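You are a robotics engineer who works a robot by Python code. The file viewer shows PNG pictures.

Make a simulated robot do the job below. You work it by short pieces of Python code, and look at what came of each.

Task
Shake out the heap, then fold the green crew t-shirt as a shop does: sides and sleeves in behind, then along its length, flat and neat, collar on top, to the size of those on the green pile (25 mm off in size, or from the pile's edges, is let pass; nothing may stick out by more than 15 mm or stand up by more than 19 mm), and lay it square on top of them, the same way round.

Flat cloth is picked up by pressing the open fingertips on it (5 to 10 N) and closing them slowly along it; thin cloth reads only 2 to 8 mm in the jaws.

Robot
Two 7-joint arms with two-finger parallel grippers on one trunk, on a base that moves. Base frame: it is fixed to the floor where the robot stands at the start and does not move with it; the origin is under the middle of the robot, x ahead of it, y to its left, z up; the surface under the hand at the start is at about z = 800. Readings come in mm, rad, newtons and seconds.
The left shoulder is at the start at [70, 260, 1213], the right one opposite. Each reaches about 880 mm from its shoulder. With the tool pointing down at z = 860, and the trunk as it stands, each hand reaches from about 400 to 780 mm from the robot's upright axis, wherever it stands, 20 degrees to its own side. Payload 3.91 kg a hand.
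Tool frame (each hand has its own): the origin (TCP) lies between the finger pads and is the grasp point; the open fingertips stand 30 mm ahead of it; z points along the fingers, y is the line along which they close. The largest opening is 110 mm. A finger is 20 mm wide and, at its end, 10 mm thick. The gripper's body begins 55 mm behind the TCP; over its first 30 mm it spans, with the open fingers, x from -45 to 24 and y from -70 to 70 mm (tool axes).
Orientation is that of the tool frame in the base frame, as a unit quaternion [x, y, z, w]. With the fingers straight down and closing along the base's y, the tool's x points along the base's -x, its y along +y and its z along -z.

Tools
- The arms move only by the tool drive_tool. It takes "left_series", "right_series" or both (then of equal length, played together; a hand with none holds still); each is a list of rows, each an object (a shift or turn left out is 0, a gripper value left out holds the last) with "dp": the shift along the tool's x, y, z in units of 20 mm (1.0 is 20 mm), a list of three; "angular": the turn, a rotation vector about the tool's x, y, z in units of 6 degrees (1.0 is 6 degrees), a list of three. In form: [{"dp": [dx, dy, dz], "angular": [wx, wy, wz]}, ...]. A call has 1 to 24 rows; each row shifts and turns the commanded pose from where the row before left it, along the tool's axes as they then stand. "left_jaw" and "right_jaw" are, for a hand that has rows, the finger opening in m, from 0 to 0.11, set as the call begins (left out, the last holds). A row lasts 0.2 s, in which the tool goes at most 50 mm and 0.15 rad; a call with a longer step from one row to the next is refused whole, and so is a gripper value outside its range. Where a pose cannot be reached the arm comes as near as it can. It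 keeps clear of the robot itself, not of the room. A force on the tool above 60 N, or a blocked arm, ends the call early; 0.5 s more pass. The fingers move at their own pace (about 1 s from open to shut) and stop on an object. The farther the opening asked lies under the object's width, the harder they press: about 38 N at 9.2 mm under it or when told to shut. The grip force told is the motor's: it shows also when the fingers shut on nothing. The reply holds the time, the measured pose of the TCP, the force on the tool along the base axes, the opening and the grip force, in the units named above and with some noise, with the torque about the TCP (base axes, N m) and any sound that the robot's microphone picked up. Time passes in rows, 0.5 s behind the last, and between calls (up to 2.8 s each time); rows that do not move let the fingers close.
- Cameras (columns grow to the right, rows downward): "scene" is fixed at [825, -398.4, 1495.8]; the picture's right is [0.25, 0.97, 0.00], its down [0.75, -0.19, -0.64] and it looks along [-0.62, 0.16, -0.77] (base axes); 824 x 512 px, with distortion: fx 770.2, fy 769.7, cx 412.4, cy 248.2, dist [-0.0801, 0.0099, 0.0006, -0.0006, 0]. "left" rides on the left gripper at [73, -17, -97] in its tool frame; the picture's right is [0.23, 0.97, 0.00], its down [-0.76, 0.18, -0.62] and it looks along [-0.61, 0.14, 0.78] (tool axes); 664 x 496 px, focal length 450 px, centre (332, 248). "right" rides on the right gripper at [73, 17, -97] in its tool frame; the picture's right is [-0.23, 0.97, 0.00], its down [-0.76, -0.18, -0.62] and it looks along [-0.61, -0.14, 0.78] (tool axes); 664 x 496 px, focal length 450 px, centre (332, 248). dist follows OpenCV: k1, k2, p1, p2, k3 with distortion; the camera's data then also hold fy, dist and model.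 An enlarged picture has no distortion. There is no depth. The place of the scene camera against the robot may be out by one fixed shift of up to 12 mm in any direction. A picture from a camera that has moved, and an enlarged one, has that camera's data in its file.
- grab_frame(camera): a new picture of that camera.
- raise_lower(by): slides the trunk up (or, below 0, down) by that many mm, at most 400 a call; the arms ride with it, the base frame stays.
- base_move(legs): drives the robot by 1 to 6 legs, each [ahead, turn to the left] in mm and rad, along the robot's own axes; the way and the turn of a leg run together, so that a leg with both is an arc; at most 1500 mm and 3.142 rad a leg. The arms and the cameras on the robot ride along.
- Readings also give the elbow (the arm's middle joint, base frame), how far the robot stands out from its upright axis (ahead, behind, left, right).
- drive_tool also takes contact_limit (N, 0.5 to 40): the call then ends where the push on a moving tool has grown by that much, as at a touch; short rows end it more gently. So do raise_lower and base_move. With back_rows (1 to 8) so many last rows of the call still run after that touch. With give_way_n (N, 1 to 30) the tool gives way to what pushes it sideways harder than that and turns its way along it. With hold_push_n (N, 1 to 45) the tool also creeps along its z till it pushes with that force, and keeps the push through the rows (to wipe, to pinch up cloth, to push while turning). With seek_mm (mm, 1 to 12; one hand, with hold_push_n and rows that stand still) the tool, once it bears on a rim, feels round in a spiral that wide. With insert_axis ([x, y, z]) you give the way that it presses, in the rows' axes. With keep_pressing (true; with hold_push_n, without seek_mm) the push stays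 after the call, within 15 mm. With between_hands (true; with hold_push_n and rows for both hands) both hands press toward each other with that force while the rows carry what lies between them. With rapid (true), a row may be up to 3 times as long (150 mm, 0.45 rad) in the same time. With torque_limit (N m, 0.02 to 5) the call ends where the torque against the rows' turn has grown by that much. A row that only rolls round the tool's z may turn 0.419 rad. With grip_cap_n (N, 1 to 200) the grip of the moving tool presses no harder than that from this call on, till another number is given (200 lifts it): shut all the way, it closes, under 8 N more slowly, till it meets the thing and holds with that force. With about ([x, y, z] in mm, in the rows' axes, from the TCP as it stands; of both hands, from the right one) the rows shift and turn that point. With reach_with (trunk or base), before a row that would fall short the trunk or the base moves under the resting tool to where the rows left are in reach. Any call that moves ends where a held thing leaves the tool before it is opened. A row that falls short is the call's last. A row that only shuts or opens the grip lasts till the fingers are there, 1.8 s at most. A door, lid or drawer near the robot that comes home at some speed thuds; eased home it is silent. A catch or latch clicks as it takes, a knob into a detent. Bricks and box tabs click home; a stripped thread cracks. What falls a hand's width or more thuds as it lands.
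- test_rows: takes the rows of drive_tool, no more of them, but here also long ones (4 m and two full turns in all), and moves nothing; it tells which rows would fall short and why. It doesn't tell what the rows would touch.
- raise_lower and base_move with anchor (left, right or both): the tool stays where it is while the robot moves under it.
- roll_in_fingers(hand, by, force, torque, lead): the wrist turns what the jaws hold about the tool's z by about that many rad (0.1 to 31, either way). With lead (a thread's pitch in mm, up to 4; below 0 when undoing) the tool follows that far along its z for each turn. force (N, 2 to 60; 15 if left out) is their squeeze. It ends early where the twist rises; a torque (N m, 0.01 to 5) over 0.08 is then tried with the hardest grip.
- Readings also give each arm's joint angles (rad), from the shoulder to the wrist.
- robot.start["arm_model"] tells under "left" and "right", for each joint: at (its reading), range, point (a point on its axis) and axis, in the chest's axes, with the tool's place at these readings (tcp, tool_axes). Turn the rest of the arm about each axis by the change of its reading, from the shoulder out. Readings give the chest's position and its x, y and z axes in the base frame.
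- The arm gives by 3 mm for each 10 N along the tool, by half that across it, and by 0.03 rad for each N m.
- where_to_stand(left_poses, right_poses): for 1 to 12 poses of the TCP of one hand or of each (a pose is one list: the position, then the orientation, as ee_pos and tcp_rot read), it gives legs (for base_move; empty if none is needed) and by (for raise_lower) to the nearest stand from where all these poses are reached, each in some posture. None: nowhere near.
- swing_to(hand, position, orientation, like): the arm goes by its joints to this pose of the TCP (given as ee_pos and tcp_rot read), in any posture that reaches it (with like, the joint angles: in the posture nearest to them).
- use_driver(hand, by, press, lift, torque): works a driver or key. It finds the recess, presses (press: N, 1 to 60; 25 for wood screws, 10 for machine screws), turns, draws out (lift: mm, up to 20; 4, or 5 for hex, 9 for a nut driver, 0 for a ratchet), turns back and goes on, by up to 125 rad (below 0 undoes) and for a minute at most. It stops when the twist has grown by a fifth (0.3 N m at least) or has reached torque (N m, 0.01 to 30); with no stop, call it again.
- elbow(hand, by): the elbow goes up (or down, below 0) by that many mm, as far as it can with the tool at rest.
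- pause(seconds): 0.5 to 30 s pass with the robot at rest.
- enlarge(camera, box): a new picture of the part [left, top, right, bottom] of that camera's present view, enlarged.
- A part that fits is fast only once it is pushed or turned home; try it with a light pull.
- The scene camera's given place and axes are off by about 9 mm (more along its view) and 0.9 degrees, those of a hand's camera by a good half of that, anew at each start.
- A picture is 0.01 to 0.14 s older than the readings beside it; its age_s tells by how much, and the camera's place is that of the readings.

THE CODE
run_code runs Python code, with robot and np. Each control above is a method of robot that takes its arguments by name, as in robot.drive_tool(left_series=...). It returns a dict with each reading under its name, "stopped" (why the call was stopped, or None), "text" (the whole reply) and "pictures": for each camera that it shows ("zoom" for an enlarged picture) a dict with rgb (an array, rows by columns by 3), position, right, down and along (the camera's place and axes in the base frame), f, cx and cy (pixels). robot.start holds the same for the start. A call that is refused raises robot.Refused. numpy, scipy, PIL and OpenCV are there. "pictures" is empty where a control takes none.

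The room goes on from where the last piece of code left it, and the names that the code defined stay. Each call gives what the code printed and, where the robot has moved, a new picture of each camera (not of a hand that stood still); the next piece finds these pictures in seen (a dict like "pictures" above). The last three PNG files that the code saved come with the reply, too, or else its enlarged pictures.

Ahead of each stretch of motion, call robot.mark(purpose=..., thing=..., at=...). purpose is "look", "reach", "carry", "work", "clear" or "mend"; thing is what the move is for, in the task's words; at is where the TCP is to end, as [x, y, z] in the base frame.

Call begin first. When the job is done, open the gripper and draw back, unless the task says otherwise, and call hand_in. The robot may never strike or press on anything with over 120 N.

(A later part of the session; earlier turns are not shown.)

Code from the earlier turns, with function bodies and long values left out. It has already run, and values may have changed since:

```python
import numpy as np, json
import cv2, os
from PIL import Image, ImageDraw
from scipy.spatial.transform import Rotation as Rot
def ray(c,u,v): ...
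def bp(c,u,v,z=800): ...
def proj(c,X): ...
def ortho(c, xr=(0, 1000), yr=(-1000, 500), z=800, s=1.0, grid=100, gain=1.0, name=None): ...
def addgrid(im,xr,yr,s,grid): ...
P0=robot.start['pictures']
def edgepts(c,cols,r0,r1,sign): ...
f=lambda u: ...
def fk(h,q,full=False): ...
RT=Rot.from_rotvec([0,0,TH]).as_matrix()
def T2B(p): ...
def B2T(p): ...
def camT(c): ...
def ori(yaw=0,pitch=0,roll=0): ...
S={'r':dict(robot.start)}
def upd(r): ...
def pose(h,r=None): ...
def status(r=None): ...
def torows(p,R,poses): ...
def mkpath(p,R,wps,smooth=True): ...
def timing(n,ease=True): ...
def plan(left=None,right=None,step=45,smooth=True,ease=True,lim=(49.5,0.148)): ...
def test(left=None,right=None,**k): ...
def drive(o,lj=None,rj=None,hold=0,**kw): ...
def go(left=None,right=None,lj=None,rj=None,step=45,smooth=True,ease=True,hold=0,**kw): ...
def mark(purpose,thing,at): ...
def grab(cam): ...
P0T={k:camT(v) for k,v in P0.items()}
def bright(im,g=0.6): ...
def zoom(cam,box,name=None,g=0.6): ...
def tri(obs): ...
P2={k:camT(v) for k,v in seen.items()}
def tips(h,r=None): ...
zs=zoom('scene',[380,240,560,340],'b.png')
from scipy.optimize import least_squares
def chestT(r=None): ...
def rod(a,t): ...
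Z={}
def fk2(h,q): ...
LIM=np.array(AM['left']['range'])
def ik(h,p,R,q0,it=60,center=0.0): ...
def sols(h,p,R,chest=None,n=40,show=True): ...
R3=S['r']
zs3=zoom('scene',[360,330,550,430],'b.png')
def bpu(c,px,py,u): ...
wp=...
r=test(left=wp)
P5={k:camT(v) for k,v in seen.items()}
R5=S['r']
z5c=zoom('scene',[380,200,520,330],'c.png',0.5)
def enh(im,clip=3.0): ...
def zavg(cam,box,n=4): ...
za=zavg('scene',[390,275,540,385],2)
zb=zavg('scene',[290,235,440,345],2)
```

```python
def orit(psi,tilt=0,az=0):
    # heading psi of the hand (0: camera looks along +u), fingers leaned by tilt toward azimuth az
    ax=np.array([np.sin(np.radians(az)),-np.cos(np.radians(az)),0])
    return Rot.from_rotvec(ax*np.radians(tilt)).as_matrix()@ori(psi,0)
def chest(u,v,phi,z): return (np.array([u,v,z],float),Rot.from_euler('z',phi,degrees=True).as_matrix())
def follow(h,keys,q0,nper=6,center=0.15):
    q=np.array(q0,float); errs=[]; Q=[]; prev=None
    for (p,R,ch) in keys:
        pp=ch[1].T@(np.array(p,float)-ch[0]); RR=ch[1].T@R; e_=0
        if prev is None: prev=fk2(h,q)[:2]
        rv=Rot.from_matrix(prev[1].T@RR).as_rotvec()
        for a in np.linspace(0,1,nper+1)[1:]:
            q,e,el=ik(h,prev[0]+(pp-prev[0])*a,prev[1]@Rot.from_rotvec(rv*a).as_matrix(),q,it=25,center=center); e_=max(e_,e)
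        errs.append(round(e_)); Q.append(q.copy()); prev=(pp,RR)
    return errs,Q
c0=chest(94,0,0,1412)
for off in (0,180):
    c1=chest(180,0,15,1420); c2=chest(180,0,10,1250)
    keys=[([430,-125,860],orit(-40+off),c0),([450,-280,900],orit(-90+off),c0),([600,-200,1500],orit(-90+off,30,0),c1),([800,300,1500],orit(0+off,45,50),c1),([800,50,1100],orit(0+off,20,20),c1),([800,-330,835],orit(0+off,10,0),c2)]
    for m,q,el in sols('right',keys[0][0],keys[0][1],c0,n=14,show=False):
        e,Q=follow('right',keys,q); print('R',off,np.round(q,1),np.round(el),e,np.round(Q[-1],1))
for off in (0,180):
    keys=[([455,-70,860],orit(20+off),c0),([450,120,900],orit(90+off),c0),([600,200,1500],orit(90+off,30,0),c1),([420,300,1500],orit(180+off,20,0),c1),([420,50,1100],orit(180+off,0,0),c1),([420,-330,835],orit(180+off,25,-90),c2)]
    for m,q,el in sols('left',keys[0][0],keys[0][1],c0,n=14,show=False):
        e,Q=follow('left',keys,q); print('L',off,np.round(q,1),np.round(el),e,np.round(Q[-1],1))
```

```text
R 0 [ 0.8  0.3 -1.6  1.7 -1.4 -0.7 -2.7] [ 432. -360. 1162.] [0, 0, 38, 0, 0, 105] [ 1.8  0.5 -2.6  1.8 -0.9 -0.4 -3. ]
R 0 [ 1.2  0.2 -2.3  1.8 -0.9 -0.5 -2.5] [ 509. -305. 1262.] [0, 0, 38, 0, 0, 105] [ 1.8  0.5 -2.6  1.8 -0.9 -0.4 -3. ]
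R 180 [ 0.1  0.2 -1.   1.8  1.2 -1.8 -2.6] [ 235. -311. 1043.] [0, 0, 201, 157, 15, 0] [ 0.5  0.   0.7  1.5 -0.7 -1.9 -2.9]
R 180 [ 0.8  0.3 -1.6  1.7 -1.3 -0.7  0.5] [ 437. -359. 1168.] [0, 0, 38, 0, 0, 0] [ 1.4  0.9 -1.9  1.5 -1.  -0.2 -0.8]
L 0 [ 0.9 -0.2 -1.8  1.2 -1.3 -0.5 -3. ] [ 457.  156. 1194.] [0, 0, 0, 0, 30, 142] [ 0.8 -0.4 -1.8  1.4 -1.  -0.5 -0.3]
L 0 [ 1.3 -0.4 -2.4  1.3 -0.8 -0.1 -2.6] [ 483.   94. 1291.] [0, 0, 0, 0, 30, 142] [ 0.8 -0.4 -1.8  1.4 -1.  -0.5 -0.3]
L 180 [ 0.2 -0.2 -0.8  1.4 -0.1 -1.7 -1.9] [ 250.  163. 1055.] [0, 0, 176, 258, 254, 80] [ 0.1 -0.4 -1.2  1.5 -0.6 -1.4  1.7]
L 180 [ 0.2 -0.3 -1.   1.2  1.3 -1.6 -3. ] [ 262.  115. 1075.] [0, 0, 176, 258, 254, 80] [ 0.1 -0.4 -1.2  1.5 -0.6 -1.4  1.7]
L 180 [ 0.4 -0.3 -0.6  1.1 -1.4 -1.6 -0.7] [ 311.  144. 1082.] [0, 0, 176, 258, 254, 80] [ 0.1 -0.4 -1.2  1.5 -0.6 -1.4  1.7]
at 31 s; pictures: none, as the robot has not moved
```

```python
import time
# sampled reach set of the left arm (chest frame): TCP and finger direction; right arm is its mirror
rng=np.random.default_rng(1); N=1500000
mg=0.08; q=rng.uniform(LIM[:,0]+mg,LIM[:,1]-mg,(N,7)); q[:,3]=rng.uniform(0.35,2.35,N)
def fkN(h,q):
    P0_,Q0,pts0,axs0=Z[h]; n=len(q); P=np.tile(P0_,(n,1)); D=np.tile(Q0[:,2],(n,1))
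    for i in range(5,-1,-1):
        r=Rot.from_rotvec(np.outer(q[:,i],axs0[i])); P=r.apply(P-pts0[i])+pts0[i]; D=r.apply(D)
    return P,D
t0=time.time(); PP,DD=fkN('left',q); tl=np.degrees(np.arccos(-DD[:,2])); print(time.time()-t0)
from scipy.spatial import cKDTree
lo=(tl<30)&(PP[:,2]<-250)&(PP[:,2]>-500); hi=(tl<65)&(PP[:,2]>20)&(PP[:,2]<180)
Tlo=cKDTree(PP[lo][:,:2]); Thi=cKDTree(PP[hi][:,:2]); print(lo.sum(),hi.sum())
def ok(T,h,u,v,ub,phi):
    c,s=np.cos(np.radians(phi)),np.sin(np.radians(phi)); x=(u-ub)*c+v*s; y=-(u-ub)*s+v*c
    if h=='right': y=-y
    return len(T.query_ball_point([x,y],25))>=2 and x>130
vs=np.arange(-700,701,20)
for far,near in (('right','left'),('left','right')):
  for ub in (50,120,190):
    s=''
    for phi in (-45,-30,-15,0,15,30,45):
        H=[v for v in vs if ok(Thi,far,795,v,ub,phi) and ok(Thi,near,405,v,ub,phi)]
        L=[v for v in vs if ok(Tlo,far,795,v,ub,phi) and ok(Tlo,near,405,v,ub,phi)]
        s+=f' | {phi}: hi<={max(H) if H else None} lo>={min(L) if L else None}'
    print('far',far,ub,s)
```

```text
3.7011942863464355
27126 39884
far right 50  | -45: hi<=None lo>=None | -30: hi<=-280 lo>=None | -15: hi<=0 lo>=-260 | 0: hi<=140 lo>=-220 | 15: hi<=320 lo>=-120 | 30: hi<=420 lo>=-40 | 45: hi<=500 lo>=60
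far right 120  | -45: hi<=None lo>=None | -30: hi<=-100 lo>=-400 | -15: hi<=80 lo>=-300 | 0: hi<=200 lo>=-200 | 15: hi<=340 lo>=-160 | 30: hi<=460 lo>=-80 | 45: hi<=540 lo>=-20
far right 190  | -45: hi<=-200 lo>=None | -30: hi<=-20 lo>=-380 | -15: hi<=140 lo>=-260 | 0: hi<=240 lo>=-240 | 15: hi<=360 lo>=-160 | 30: hi<=500 lo>=-100 | 45: hi<=600 lo>=-20
far left 50  | -45: hi<=40 lo>=-400 | -30: hi<=160 lo>=-300 | -15: hi<=260 lo>=-200 | 0: hi<=320 lo>=0 | 15: hi<=400 lo>=200 | 30: hi<=320 lo>=None | 45: hi<=None lo>=None
far left 120  | -45: hi<=100 lo>=-460 | -30: hi<=180 lo>=-380 | -15: hi<=240 lo>=-200 | 0: hi<=340 lo>=-80 | 15: hi<=420 lo>=100 | 30: hi<=500 lo>=400 | 45: hi<=None lo>=None
far left 190  | -45: hi<=20 lo>=-500 | -30: hi<=100 lo>=-380 | -15: hi<=260 lo>=-260 | 0: hi<=300 lo>=-160 | 15: hi<=400 lo>=-20 | 30: hi<=460 lo>=160 | 45: hi<=540 lo>=None
at 31 s; pictures: none, as the robot has not moved
```

```python
def tp(p,R,pts): return np.array([p+R@np.array(x,float) for x in pts])
pL2=(np.array([570.1,-39.9,1020.1]),ori(0.2,0))
print('hand cam',np.round(proj(P2['left'],tp(*pL2,[[10,-35,30],[10,35,30],[-10,35,30]]))),'seen (226,133) (449,183) (430,231)')
obs=[(zs,tp(*pL2,[[-10,-36,30],[-10,36,30]]),[(166,300),(590,358)]),
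     (zs3,tp(*pose('left',R3),[[-10,-36,30],[-10,36,30]]),[(151,339),(589,406)]),
     (z5c,tp(*pose('left',R5),[[-10,-3.5,30],[-10,3.5,30]]),[(402,238),(428,249)])]
for c,X,uv in obs: print(np.round((proj(c,X)-np.array(uv))*770/c['f'],1))
def fixcam(c,x):
    d=dict(c); Rr=Rot.from_rotvec(x[:3]).as_matrix()
    for k in ('right','down','along'): d[k]=Rr@c[k]
    d['position']=c['position']+x[3:6]; return d
c=P0T['scene']; cols=list(range(300,420,20))+list(range(570,820,20)); f=lambda u:int(143+(u-90)*88/734)
EDGE=edgepts(c,cols,lambda u:f(u)-8,lambda u:f(u)+8,1)
print(B2T(bp(P0['left'],[392,622],[0,215])))
def res(x):
    r=[x[:3]/np.radians(0.6),x[3:6]/9]
    for c,X,uv in obs: r.append(((proj(fixcam(c,x),X)-np.array(uv))*770/c['f']).ravel()/1.5)
    E=bp(fixcam(P0T['scene'],x),EDGE[::4,0],EDGE[::4,1],800); r.append((E[:,0]-266)/8)
    return np.concatenate(r)
sol=least_squares(res,np.zeros(6),x_scale=[.01]*3+[10]*3); XS=sol.x; print(np.degrees(XS[:3]),XS[3:],np.round(sol.fun,1))
def SC(c): return fixcam(c,XS)
for z in (810,830,850):
    print(z,'B',np.round(bp(SC(za),270,205,z)),'A',np.round(bp(SC(zb),530,262,z)))
RA=orit(140); 
r=test(right=[([500,-300,1100],orit(80)),([470,-170,980],RA),([440,-125,850],RA),([450,-280,900],orit(90)),([600,-200,1500],orit(90,30,0))])
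```

```text
hand cam [[222. 133.]
 [442. 180.]
 [420. 229.]] seen (226,133) (449,183) (430,231)
[[ 0.8 23. ]
 [-0.8 23.5]]
[[ 1.1 22. ]
 [-0.2 22.5]]
[[ 0.1 19.2]
 [-0.2 18.1]]
[[267.27564782 110.07307915 800.        ]
 [267.87211799 403.89529933 800.        ]]
[-0.00697195 -0.47757685 -0.03315811] [  5.25103958   2.04274076 -13.89040467] [-0.  -0.8 -0.1  0.6  0.2 -1.5  0.1  0.5 -0.3  0.7  0.2 -0.5  0.  -0.3
  0.   0.5 -0.1 -0.3  0.3  0.5  0.3  0.2  0.1]
810 B [476. -74. 810.] A [ 448. -127.  810.]
830 B [489. -73. 830.] A [ 463. -124.  830.]
850 B [502. -71. 850.] A [ 477. -120.  850.]
59 rows: right hand would fall short: row 7, 8, 9, 10, 11, 12, 13, 14, 15, 16, 17, 18, 19, 20, 24 (row 7: joint 1, 2 at its end (1 is at the shoulder); short by 23.0 mm and 0.14 rad; another posture of the arm reaches the last pose; with reach_with the robot looks for a place from which the rows are in reach)
at 31 s; pictures: scene
```

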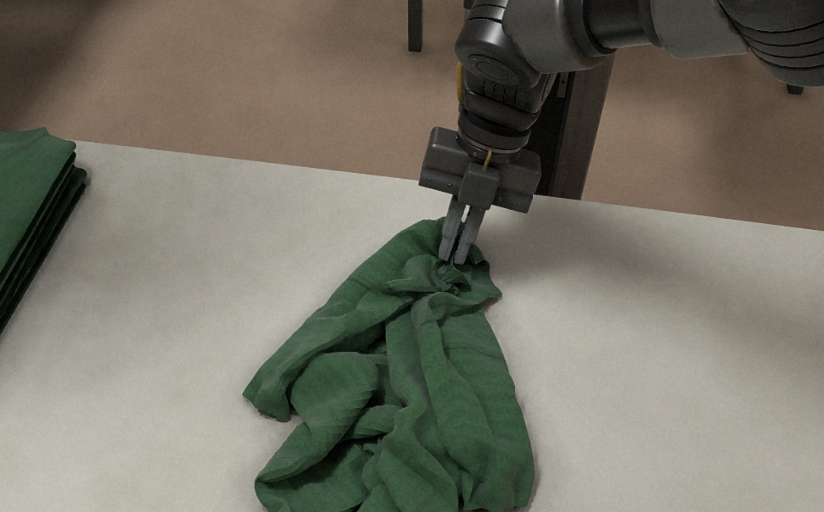

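```python
CT={}
for h in ('left','right'):
    p,R=pose(h,robot.start); c=P0T[h]
    CT[h]={'position':R.T@(c['position']-p),**{k:R.T@c[k] for k in ('right','down','along')}}
def vcam(h,p,R):
    c=CT[h]; return {'position':np.array(p,float)+R@c['position'],**{k:R@c[k] for k in ('right','down','along')},'f':450.1,'cx':332.,'cy':248.}
pl=[425,-78,985]; Rl=orit(15,0)
print(np.round(proj(vcam('left',pl,Rl),[[489,-73,830],[463,-124,830]])))
wp=[([400,-64,900],ori(-20,15,-25)),(pl,Rl)]
test(left=wp)
mark('reach','left shoulder of the green crew t-shirt',[489,-73,850])
upd(robot.drive_tool(left_series=[{'dp':[0,0,0]}],left_jaw=0.04))
go(left=wp); status()
```

```text
[[288. 164.]
 [225.  88.]]
5 rows: every row is in reach
t 33.6 stopped None
  left [424.9 -77.9 986.2] z [-0. -0. -1.] y [-0.25  0.97 -0.  ] open 40.4 grip 0.0 F [ 0.  -0.3  0.4] q [ 1.38 -0.28 -1.96  1.65 -1.24 -0.22 -2.52] elb [ 505.  128. 1331.]
  right [ 527.4 -457.3 1312.8] z [-0.  0. -1.] y [-0.  1.  0.] open 110.0 grip 0.1 F [-0.1 -0.4 -0.2] q [-0.42  2.34  0.33  1.96 -1.08  0.55  2.4 ] elb [ 298. -524. 1647.]
  base [93.8 -0.6] 0.6 chest z 1411.6
at 34 s; pictures: scene, left
```

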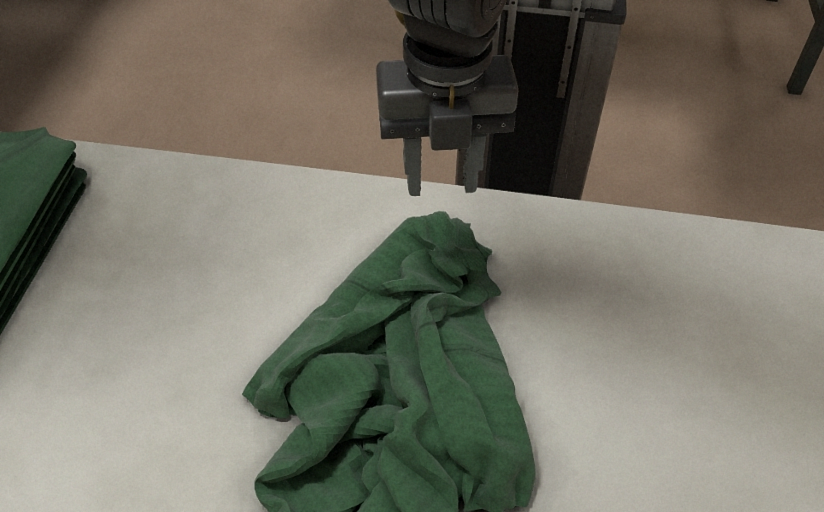

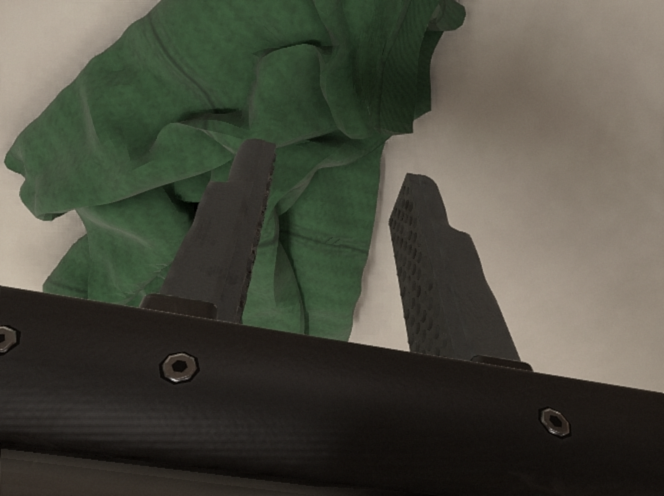

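```python
P6={k:camT(v) for k,v in seen.items()}
def enhc(im,clip=3):
    lab=cv2.cvtColor(bright(im,0.6),cv2.COLOR_RGB2LAB); lab[...,0]=cv2.createCLAHE(clipLimit=clip,tileGridSize=(3,3)).apply(lab[...,0]); return cv2.cvtColor(lab,cv2.COLOR_LAB2RGB)
def zshow(cam,box,name,clip=3,n=3):
    z=zavg(cam,box,n); Image.fromarray(enhc(z['rgb'],clip)).save(name); return SC(z) if cam=='scene' else z
z6a=zshow('left',[230,110,400,270],'a.png'); z6b=zshow('left',[130,20,330,200],'b.png'); z6c=zshow('scene',[350,235,510,350],'c.png')
```

```text
at 34 s; pictures: a.png, b.png, c.png
```

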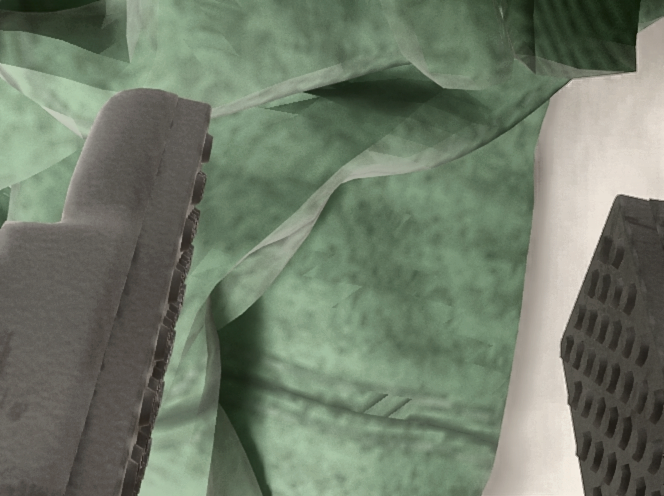

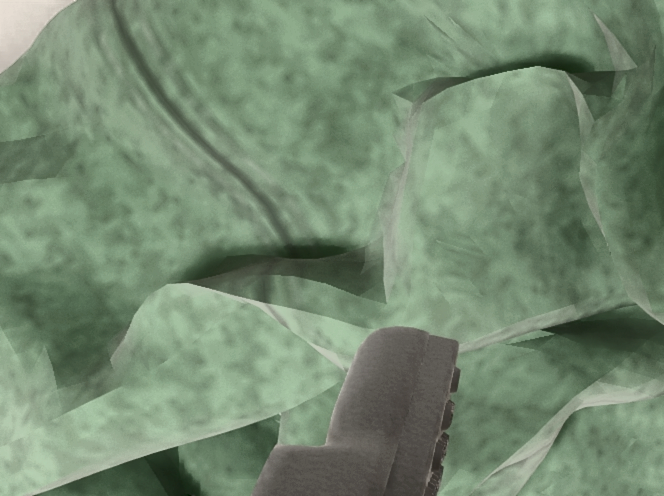

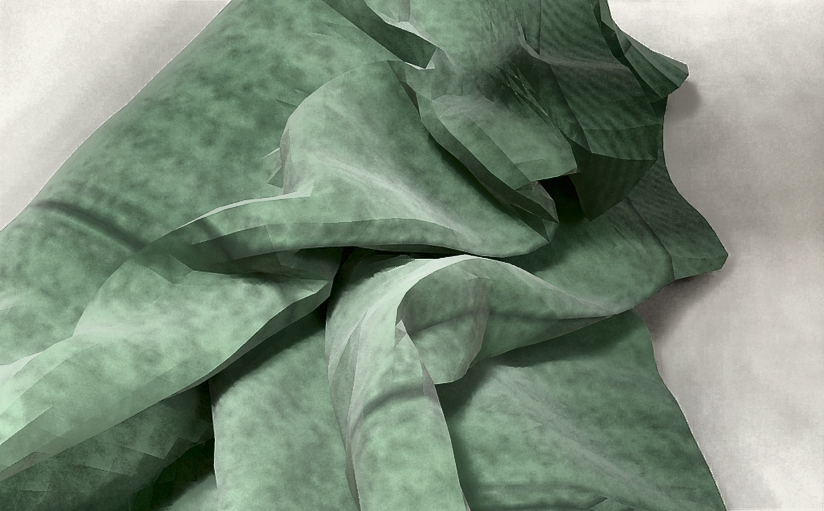

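```python
print('B seam at ridge',tri([(z6a,215,402),(z6c,430,388)]))
print('B lip',tri([(z6a,210,295),(z6c,397,322)]), 'B knee',tri([(z6a,220,328),(z6c,440,385)]))
print('B arch',tri([(z6a,342,182),(z6c,470,256)]))
print('neck corner',tri([(z6a,636,70),(z6c,726,262)]))
print('B flat seam at edge',tri([(z6a,497,443),(P6['scene'] and SC(P6['scene']),505,364)]))
print('A seam at ridge',tri([(z6b,265,300),(z6c,205,222)]), 'A seam valley',tri([(z6b,292,250),(z6c,140,250)]))
print('A ridge sleeve side',tri([(z6b,113,362),(z6c,77,335)]),'A collar side',tri([(z6b,388,302),(z6c,290,195)]))
Image.fromarray(enhc(ortho(SC(P6['scene']),(380,640),(-260,40),z=825,s=2.6,grid=0))).save('a.png')
im=addgrid(np.array(Image.open('a.png')),(380,640),(-260,40),2.6,20); Image.fromarray(im).save('a.png')
```

```text
B seam at ridge (array([518.3, -67. , 869.8]), [2.3, 2.3])
B lip (array([499.4, -76.9, 865. ]), [2.5, 2.5]) B knee (array([509.8, -68.3, 857.7]), [0.1, 0.1])
B arch (array([471.8, -64.2, 855.4]), [3.0, 3.0])
neck corner (array([438.8, -10.9, 819.2]), [1.5, 1.5])
B flat seam at edge (array([527.9,   4.9, 830.3]), [2.0, 2.0])
A seam at ridge (array([ 476.4, -126. ,  859.2]), [1.2, 1.2]) A seam valley (array([ 474.1, -133.8,  842. ]), [9.5, 9.5])
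A ridge sleeve side (array([ 507.1, -149.3,  852.4]), [1.0, 1.0]) A collar side (array([ 465.7, -106.8,  859.8]), [2.8, 2.8])
at 34 s; pictures: a.png
```

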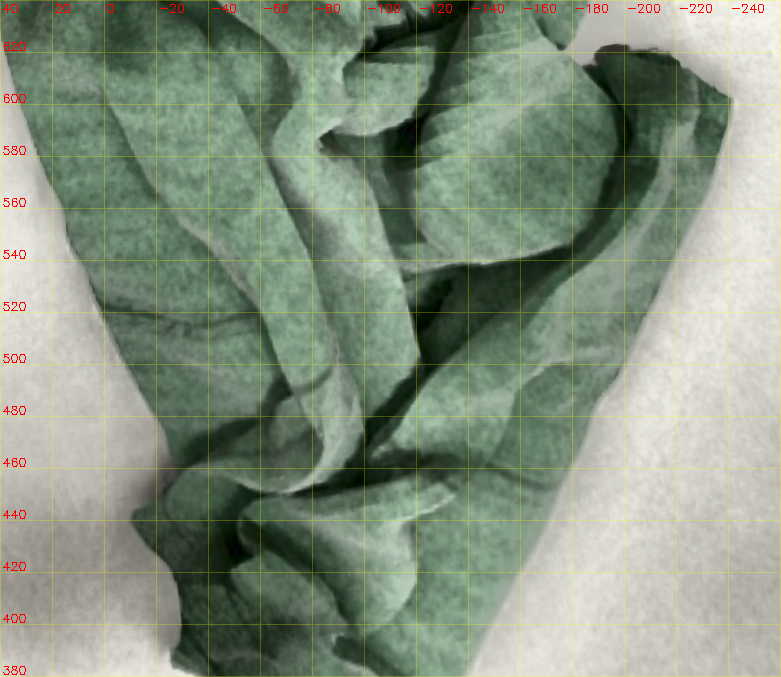

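```python
Rl=orit(22)
mark('reach','left shoulder of the green crew t-shirt',[516,-72,876])
go(left=[([505,-74,930],Rl),([516,-72,876],Rl)],step=35); status()
z7=zshow('left',[200,60,480,280],'a.png')
```

```text
t 35.2 stopped None
  left [515.5 -70.9 875.6] z [ 0.  0. -1.] y [-0.37  0.93  0.  ] open 40.4 grip 0.0 F [ 0.1 -0.4  0.3] q [ 1.2  -0.31 -2.14  1.08 -1.02 -0.12 -2.88] elb [ 482.  123. 1268.]
  right [ 527.5 -457.1 1313. ] z [-0.  0. -1.] y [-0.  1.  0.] open 110.0 grip 0.0 F [-0.2 -0.2  0. ] q [-0.42  2.34  0.33  1.96 -1.08  0.55  2.4 ] elb [ 298. -524. 1647.]
  base [93.8 -0.6] 0.6 chest z 1411.7
at 35 s; pictures: scene, left, a.png
```

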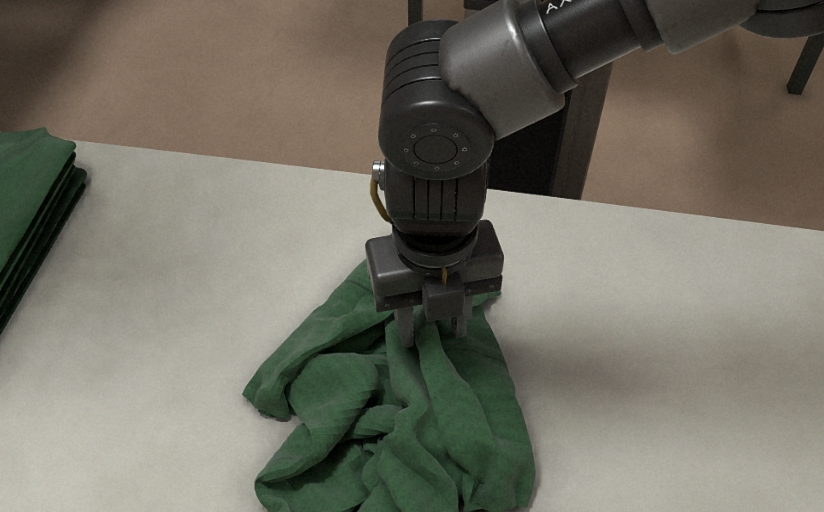

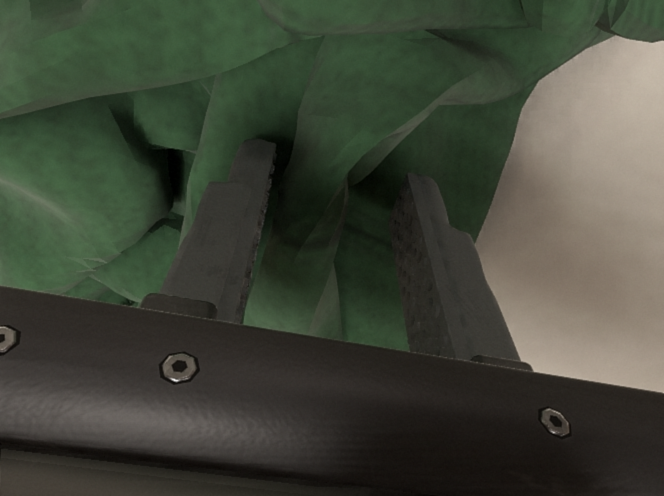

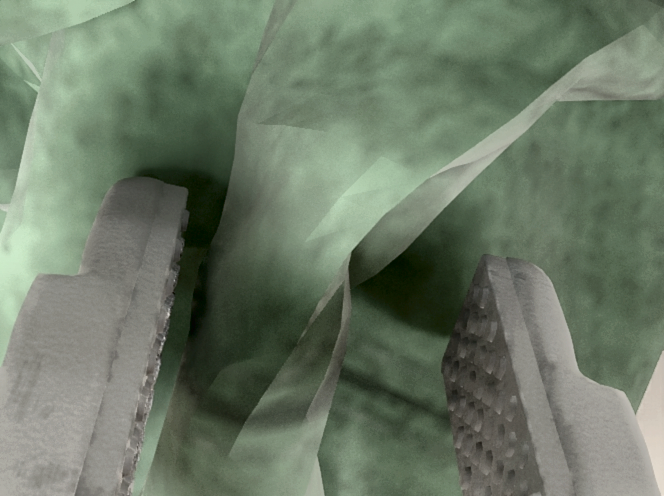

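```python
def shut(l=None,r=None,n=1,**kw):
    a={}
    if l is not None: a.update(left_series=[{'dp':[0,0,0]}]*n,left_jaw=l/1000)
    if r is not None: a.update(right_series=[{'dp':[0,0,0]}]*n,right_jaw=r/1000)
    return upd(robot.drive_tool(**a,**kw))
r=shut(l=0); print(r['left_opening'],r['left_finger_force'])
if r['left_opening']>0.8:
    mark('work','spread the green crew t-shirt by its left shoulder',[490,120,920])
    go(left=[([512,-50,925],orit(32)),([490,120,920],orit(80))],step=40); status()
```

```text
2.6 38.6
t 38.7 stopped None
  left [489.6 120.5 919.9] z [-0. -0. -1.] y [-0.99  0.17  0.  ] open 2.6 grip 38.2 F [ 0.3 -1.   0.1] q [ 1.22  0.28 -1.93  1.76 -1.18 -0.41 -1.85] elb [ 504.  338. 1274.]
  right [ 527.7 -457.1 1312.8] z [-0.  0. -1.] y [-0.  1.  0.] open 110.0 grip 0.0 F [-0.1 -0.4  0.1] q [-0.42  2.34  0.33  1.96 -1.08  0.55  2.4 ] elb [ 297. -525. 1647.]
  base [93.8 -0.6] 0.6 chest z 1411.7
at 39 s; pictures: scene, left
```

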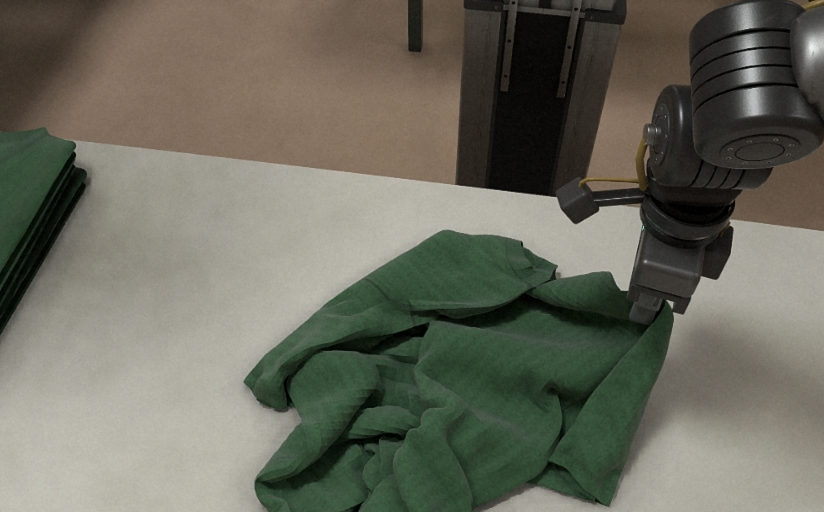

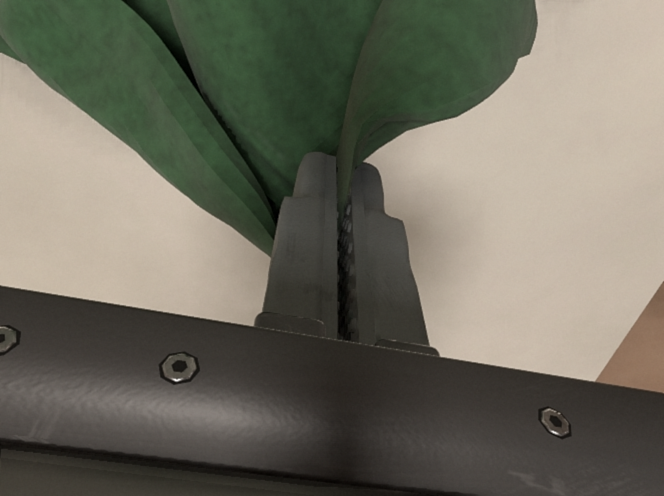

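```python
P8={k:camT(v) for k,v in seen.items()}
z8=zshow('scene',[340,220,570,360],'a.png')
c0=chestT(); 
pr=[500,-230,1030]; Rr=orit(120)
ss=sols('right',pr,Rr,n=40)
```

```text
0.0 [ 1.31  0.64 -1.66  2.09 -1.47 -0.3   0.93] [ 473. -459. 1326.]
0.02 [ 1.33  0.64 -1.68  2.09 -1.45 -0.3   0.93] [ 474. -459. 1331.]
0.11 [ 1.41  0.63 -1.8   2.1  -1.35 -0.28  0.94] [ 480. -456. 1351.]
0.29 [ 1.54  0.59 -2.02  2.11 -1.18 -0.25  0.96] [ 492. -445. 1389.]
0.0 [ 1.84  0.35 -2.57  2.13 -0.66 -0.19  1.03] [ 517. -373. 1482.]
at 39 s; pictures: a.png
```

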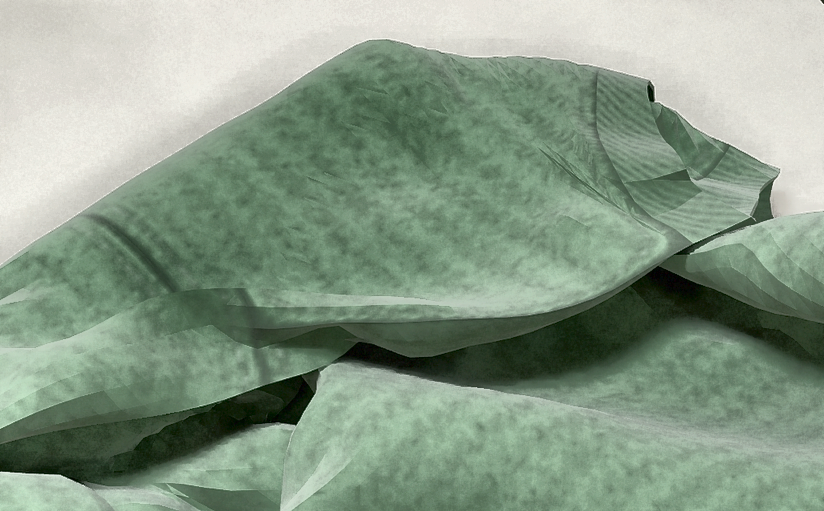

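```python
for z in (830,850): print(np.round(bp(z8,[255,400,660,0],[335,345,262,435],z)))
pr=np.array([520,-150,985.]); Rr=orit(130)
print(np.round(proj(vcam('right',pr,Rr),[[482,-108,845],[475,0,845]])))
ss=sols('right',pr,Rr,n=40)
qb=max(ss,key=lambda s:s[0])[1]
q0=np.array(S['r']['right_joint angles']); cp,cR=chestT()
for a in np.linspace(0,1,9):
    P,Q,pts,axs=fk2('right',q0+(qb-q0)*a); print(np.round(cp+cR@P),np.round(cp+cR@pts[3]),np.round(cR@Q[:,2],1))
```

```text
[[ 485.  -97.  830.]
 [ 481.  -56.  830.]
 [ 439.   15.  830.]
 [ 530. -161.  830.]]
[[ 498.  -95.  850.]
 [ 494.  -55.  850.]
 [ 454.   14.  850.]
 [ 542. -157.  850.]]
[[356. 169.]
 [293. 291.]]
0.02 [ 1.22  0.41 -1.65  1.85 -1.45 -0.37  0.74] [ 498. -380. 1285.]
0.09 [ 1.27  0.4  -1.73  1.86 -1.38 -0.34  0.75] [ 504. -378. 1300.]
0.21 [ 1.36  0.38 -1.88  1.87 -1.26 -0.3   0.78] [ 514. -371. 1326.]
0.36 [ 1.47  0.34 -2.05  1.89 -1.1  -0.25  0.82] [ 524. -358. 1359.]
0.0 [ 1.73  0.1  -2.57  1.93 -0.59 -0.13  0.98] [ 539. -278. 1447.]
[ 527. -457. 1313.] [ 298. -525. 1647.] [ 0.  0. -1.]
[ 483. -536. 1268.] [ 226. -588. 1591.] [ 0.1  0.1 -1. ]
[ 448. -551. 1185.] [ 187. -627. 1505.] [ 0.1  0.2 -1. ]
[ 440. -502. 1096.] [ 191. -638. 1409.] [ 0.1  0.4 -0.9]
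[ 451. -410. 1027.] [ 235. -622. 1326.] [ 0.   0.5 -0.9]
[ 466. -303.  990.] [ 310. -581. 1275.] [-0.1  0.5 -0.9]
[ 475. -212.  977.] [ 396. -519. 1264.] [-0.2  0.4 -0.9]
[ 486. -159.  975.] [ 473. -443. 1296.] [-0.2  0.3 -1. ]
[ 520. -150.  985.] [ 524. -358. 1359.] [ 0. -0. -1.]
at 39 s; pictures: none, as the robot has not moved
```

```python
def swing(h,p,R,like=None):
    a=dict(hand=h,position=[float(x) for x in T2B(p)],orientation=[float(x) for x in Rot.from_matrix(RT@R).as_quat()])
    if like is not None: a['like']=[float(x) for x in like]
    return upd(robot.swing_to(**a))
mark('reach','right shoulder of the green crew t-shirt',[490,-100,860])
r=swing('right',pr,Rr,qb); status()
```

```text
t 43.8 stopped None
  left [489.4 120.3 919.9] z [-0. -0. -1.] y [-0.99  0.17  0.  ] open 2.6 grip 37.9 F [-0.  -0.1  0.1] q [ 1.22  0.28 -1.93  1.76 -1.18 -0.42 -1.86] elb [ 503.  338. 1274.]
  right [ 520.3 -150.1  984.8] z [-0. -0. -1.] y [-0.77 -0.64  0.  ] open 110.0 grip 0.0 F [-0.3 -0.3 -0.3] q [ 1.44  0.34 -2.02  1.88 -1.13 -0.26  0.81] elb [ 522. -360. 1354.]
  base [93.8 -0.6] 0.6 chest z 1413.5
at 44 s; pictures: scene, right
```

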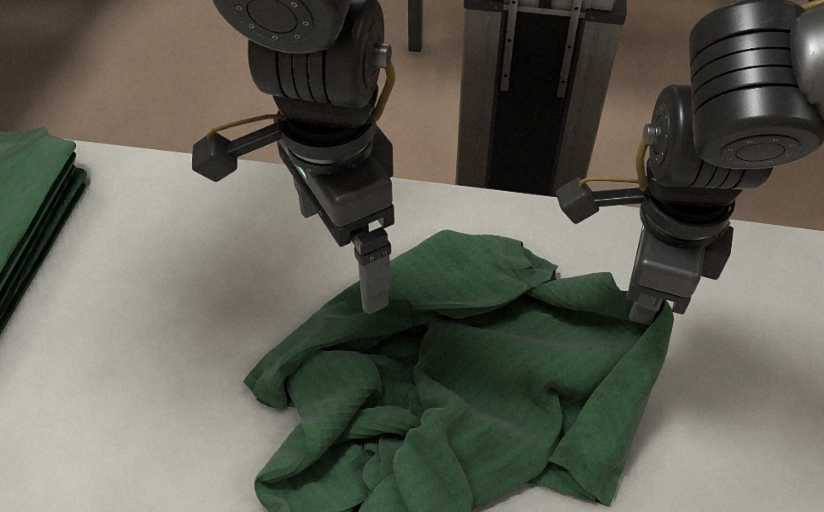

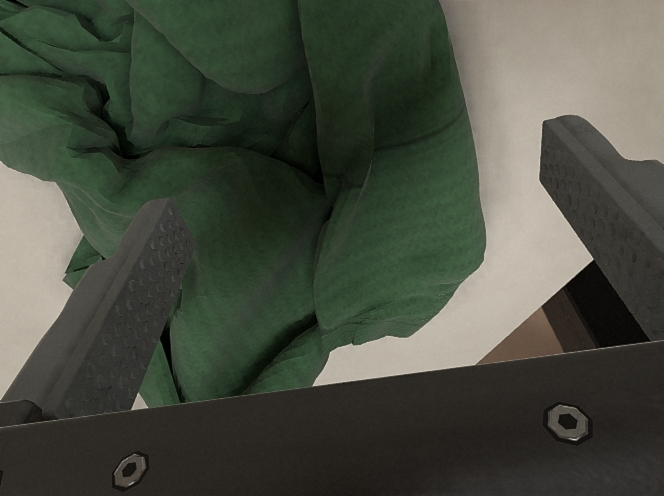

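```python
P9={k:camT(v) for k,v in seen.items()}
z9=zshow('right',[260,90,460,300],'a.png',clip=4,n=4); z9s=zshow('scene',[385,270,505,345],'b.png',clip=4,n=4)
```

```text
at 44 s; pictures: a.png, b.png
```

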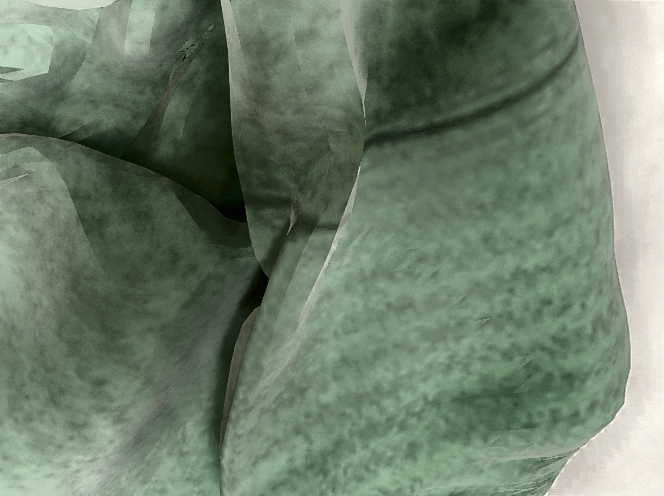

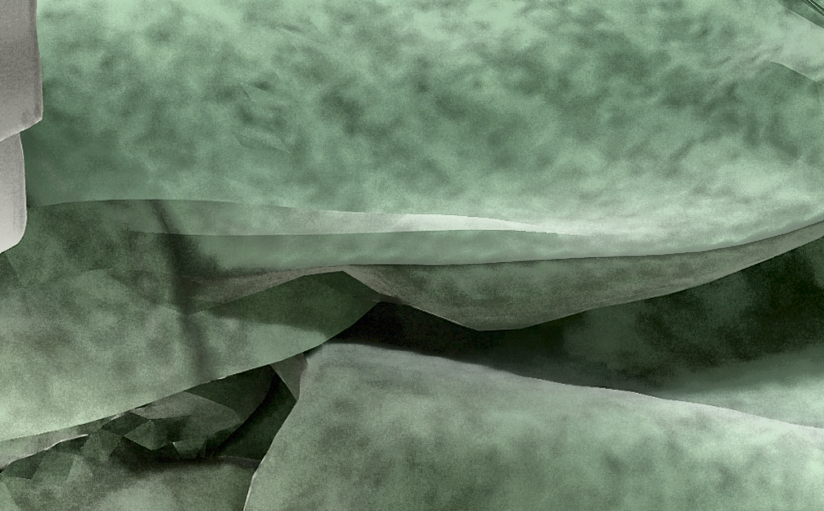

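```python
print('A',tri([(z9,305,218),(z9s,185,272)]),'top',tri([(z9,338,228),(z9s,155,203)]),'low edge',tri([(z9,245,200),(z9s,205,378)]))
print('seam outer',tri([(z9,582,45),(z8,85,215)]),'valley',tri([(z9,366,143),(z8,175,290)]))
print('ridge collar side',tri([(z9,222,450),(z9s,480,330)]),tri([(z9,268,278),(z9s,382,300)]))
print('neighbour top',tri([(z9,235,218),(z9s,305,352)]))
```

```text
A (array([482.1, -95.6, 836. ]), [3.3, 3.3]) top (array([ 476. , -101.1,  844.5]), [3.5, 3.5]) low edge (array([496.8, -90.1, 830. ]), [2.9, 2.9])
seam outer (array([ 429.9, -159. ,  803.9]), [2.2, 2.2]) valley (array([ 477.4, -121.1,  838.1]), [1.3, 1.3])
ridge collar side (array([491.1, -46.5, 867.9]), [16.1, 16.1]) (array([477.7, -67.4, 826.5]), [1.3, 1.3])
neighbour top (array([492. , -78.6, 826.3]), [1.7, 1.7])
at 44 s; pictures: none, as the robot has not moved
```

```python
Rr=orit(103)
go(right=[([490,-112,905],Rr),([481,-103,851],Rr)],rj=36,step=30); status()
z10=zshow('right',[220,60,480,280],'a.png')
```

```text
t 46.2 stopped None
  left [489.5 120.3 919.9] z [-0. -0. -1.] y [-0.99  0.17  0.  ] open 2.6 grip 38.4 F [-0.1 -0.5  0.2] q [ 1.22  0.28 -1.93  1.76 -1.18 -0.41 -1.85] elb [ 504.  338. 1274.]
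  right [ 481.5 -102.7  851.1] z [-0. -0. -1.] y [-0.97 -0.23  0.  ] open 36.2 grip 0.1 F [ 0.2 -0.2  0.6] q [ 1.14  0.19 -2.06  1.57 -1.   -0.43  1.13] elb [ 497. -304. 1240.]
  base [93.8 -0.6] 0.6 chest z 1411.6
at 46 s; pictures: scene, right, a.png
```

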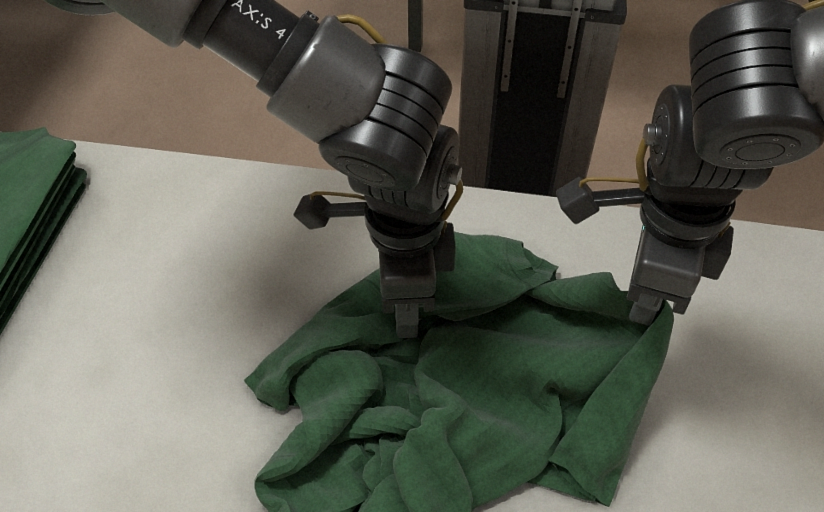

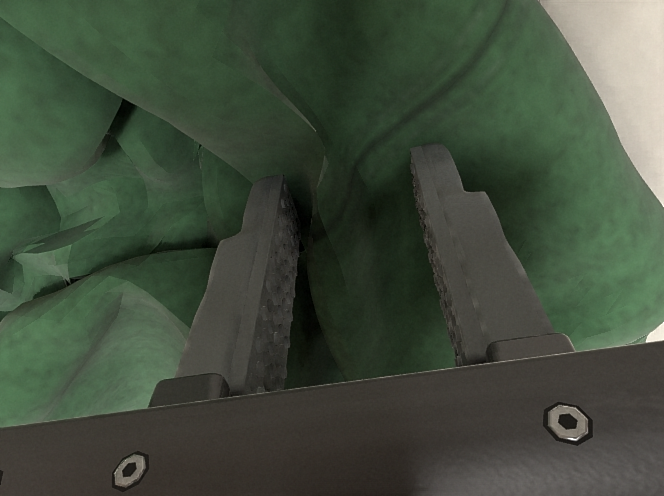

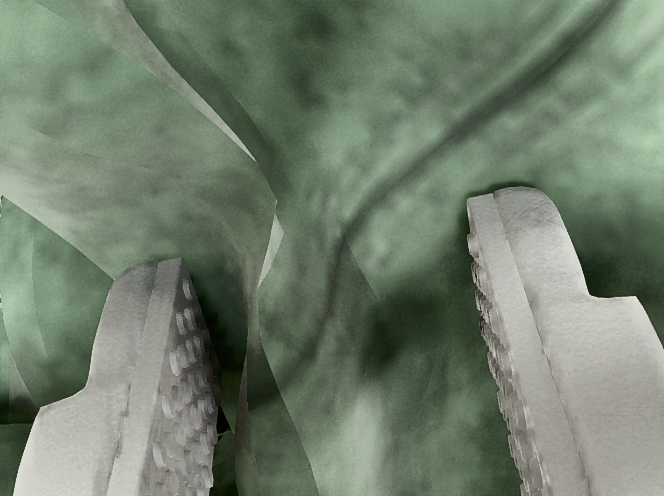

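```python
r=shut(r=0); print(r['right_opening'],r['right_finger_force'])
wl=[([520,130,1000],orit(88,5)),([600,150,1550],orit(90,30))]
wr=[([510,-150,990],orit(95,5)),([600,-190,1550],orit(90,30))]
t=test(left=wl,right=wr)
if r['right_opening']>0.8 and 'every row' in t['text']:
    mark('work','shake out the green crew t-shirt, held by both shoulders',wr[-1][0])
    go(left=wl,right=wr); status()
```

```text
2.4 38.1
17 rows: every row is in reach
t 52.0 stopped None
  left [ 600.4  149.9 1550.4] z [ 0.5  -0.   -0.87] y [-0.87 -0.   -0.5 ] open 2.6 grip 38.4 F [-0.3 -1.2 -0.5] q [ 2.69  0.31 -1.97  1.73 -1.28  0.52 -1.76] elb [ 331.  350. 1740.]
  right [ 596.6 -193.1 1550.7] z [ 0.5   0.   -0.87] y [-0.87  0.01 -0.5 ] open 2.4 grip 37.8 F [ 0.1  0.6 -0.6] q [ 2.74  0.41 -2.04  1.8  -1.26  0.53  1.34] elb [ 315. -384. 1737.]
  base [93.8 -0.6] 0.6 chest z 1412.7
at 52 s; pictures: scene, right, left
```

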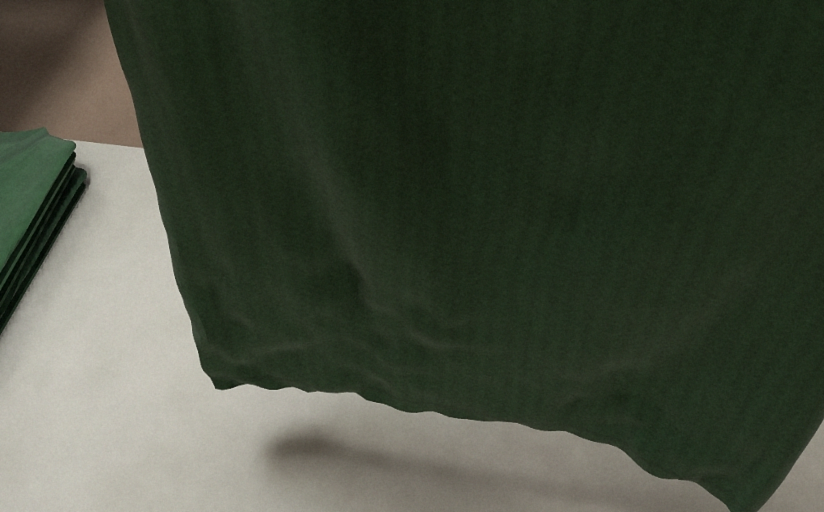

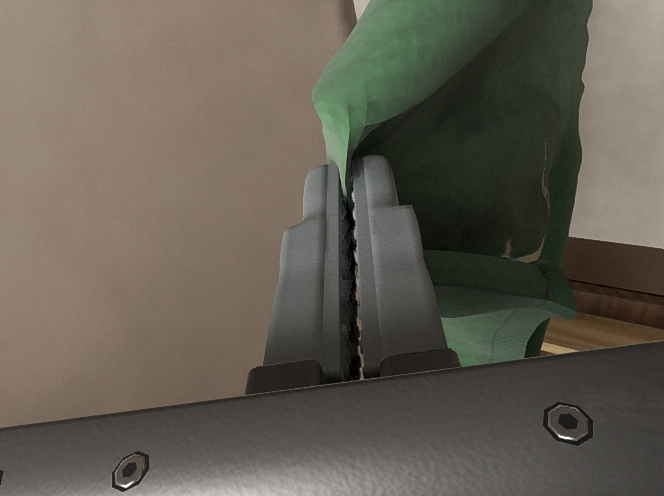

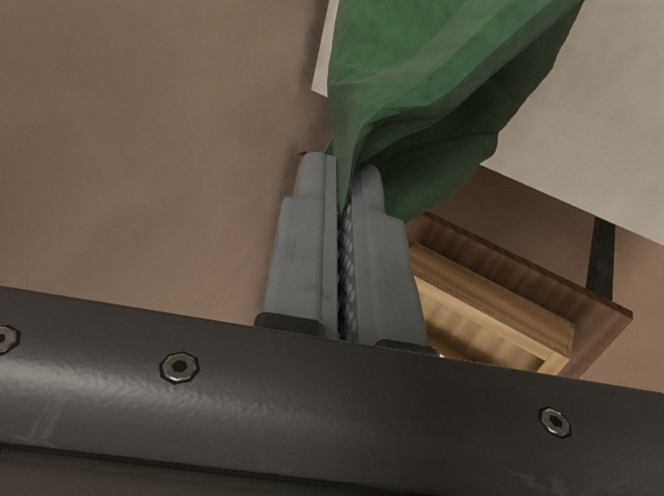

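```python
P11={k:camT(v) for k,v in seen.items()}; c=SC(P11['scene'])
for p in [(217,388),(355,393),(560,431),(735,511),(105,0),(150,170),(823,420)]: print(p,bpu(c,*p,612))
print('left cam table corner etc',np.round(bp(P11['left'],[311,482,663],[90,163,245],800)), 'side table',np.round(bp(P11['left'],[430,632],[212,312],750)))
z=zshow('scene',[150,230,824,512],'a.png'); z=zshow('right',[280,0,664,380],'b.png')
```

```text
(217, 388) [ 612. -258.  849.]
(355, 393) [ 612. -125.  883.]
(560, 431) [612.  55. 872.]
(735, 511) [612. 242. 759.]
(105, 0) [ 612. -233. 1262.]
(150, 170) [ 612. -243. 1137.]
(823, 420) [612. 246. 953.]
left cam table corner etc [[1015.  412.  800.]
 [ 630.  406.  800.]
 [ 301.  408.  800.]] side table [[688. 576. 750.]
 [247. 577. 750.]]
at 56 s; pictures: a.png, b.png
```

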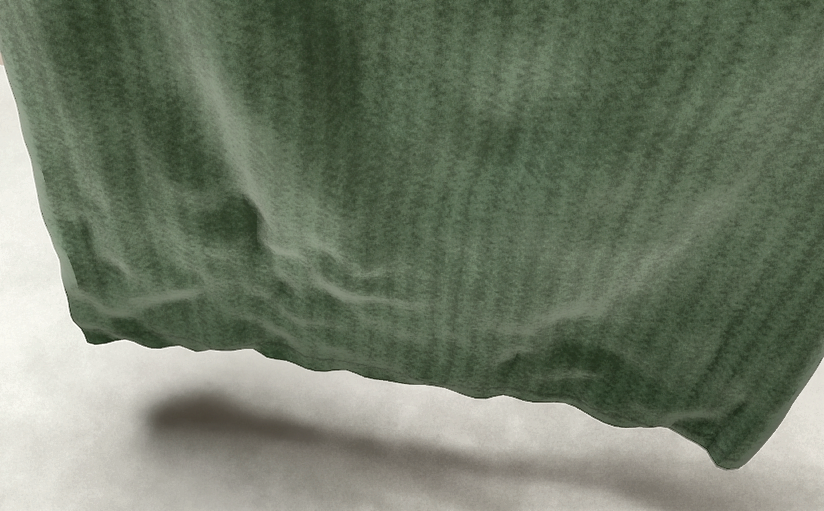

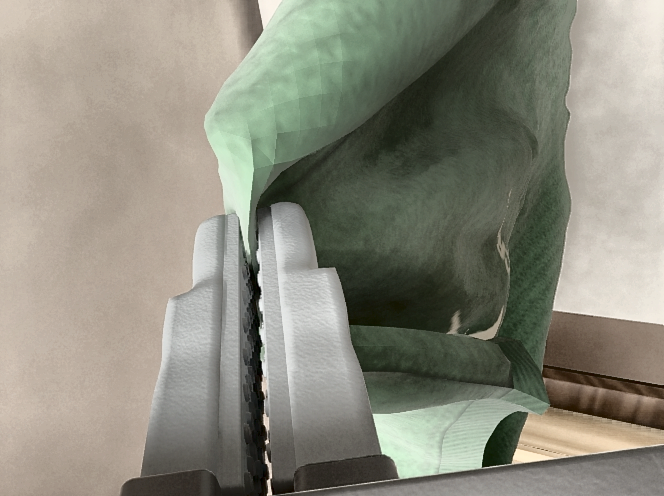

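```python
pl,Rl=pose('left'); pr,Rr=pose('right')
r=go(left=[([600,190,1550],orit(90,30))],right=[([600,-230,1550],orit(90,30))],step=8,ease=False,contact_limit=2.5); status()
```

```text
STOPPED stopped in row 6 (right hand): the force on the tool changed by as much as was asked; the commanded pose now lies on the row's line, as far along as the tool got
t 58.1 stopped stopped in row 6 (right hand): the force on the tool changed by as much as was asked; the commanded pose now lies on the row's line, as far along as the tool got
  left [ 601.4  187.5 1549.5] z [ 0.5  -0.01 -0.87] y [-0.87  0.   -0.5 ] open 2.6 grip 38.5 F [-0.2 -3.4 -0.7] q [ 2.7   0.4  -1.99  1.76 -1.29  0.51 -1.82] elb [ 324.  382. 1733.]
  right [ 600.6 -226.7 1548.8] z [ 0.5  -0.   -0.86] y [-0.86 -0.   -0.5 ] open 2.4 grip 38.2 F [-0.3  2.9 -0.2] q [ 2.74  0.48 -2.06  1.8  -1.28  0.51  1.26] elb [ 310. -408. 1729.]
  base [93.8 -0.6] 0.6 chest z 1412.7
at 58 s; pictures: scene, right, left
```

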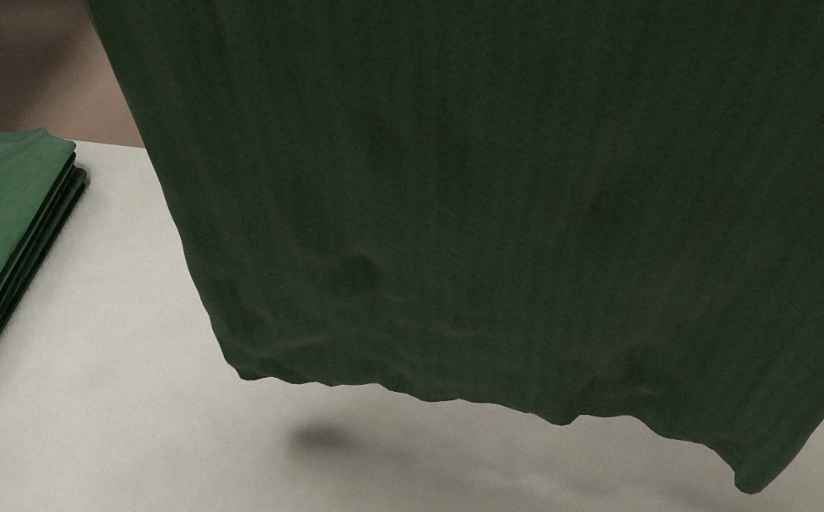

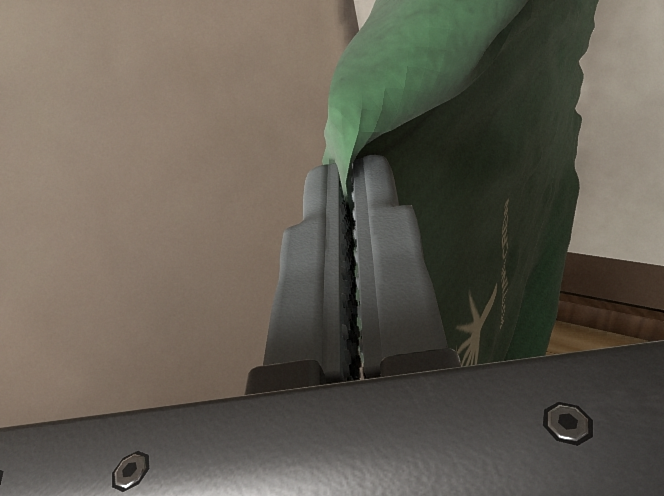

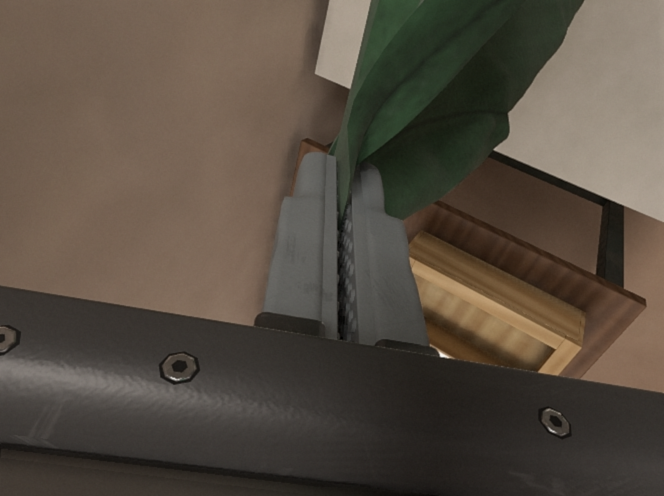

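```python
z=zshow('scene',[190,260,490,440],'a.png',n=4); z=zshow('scene',[520,320,824,512],'b.png',n=4); z=zshow('right',[400,0,620,360],'c.png',n=3)
```

```text
at 60 s; pictures: a.png, b.png, c.png
```

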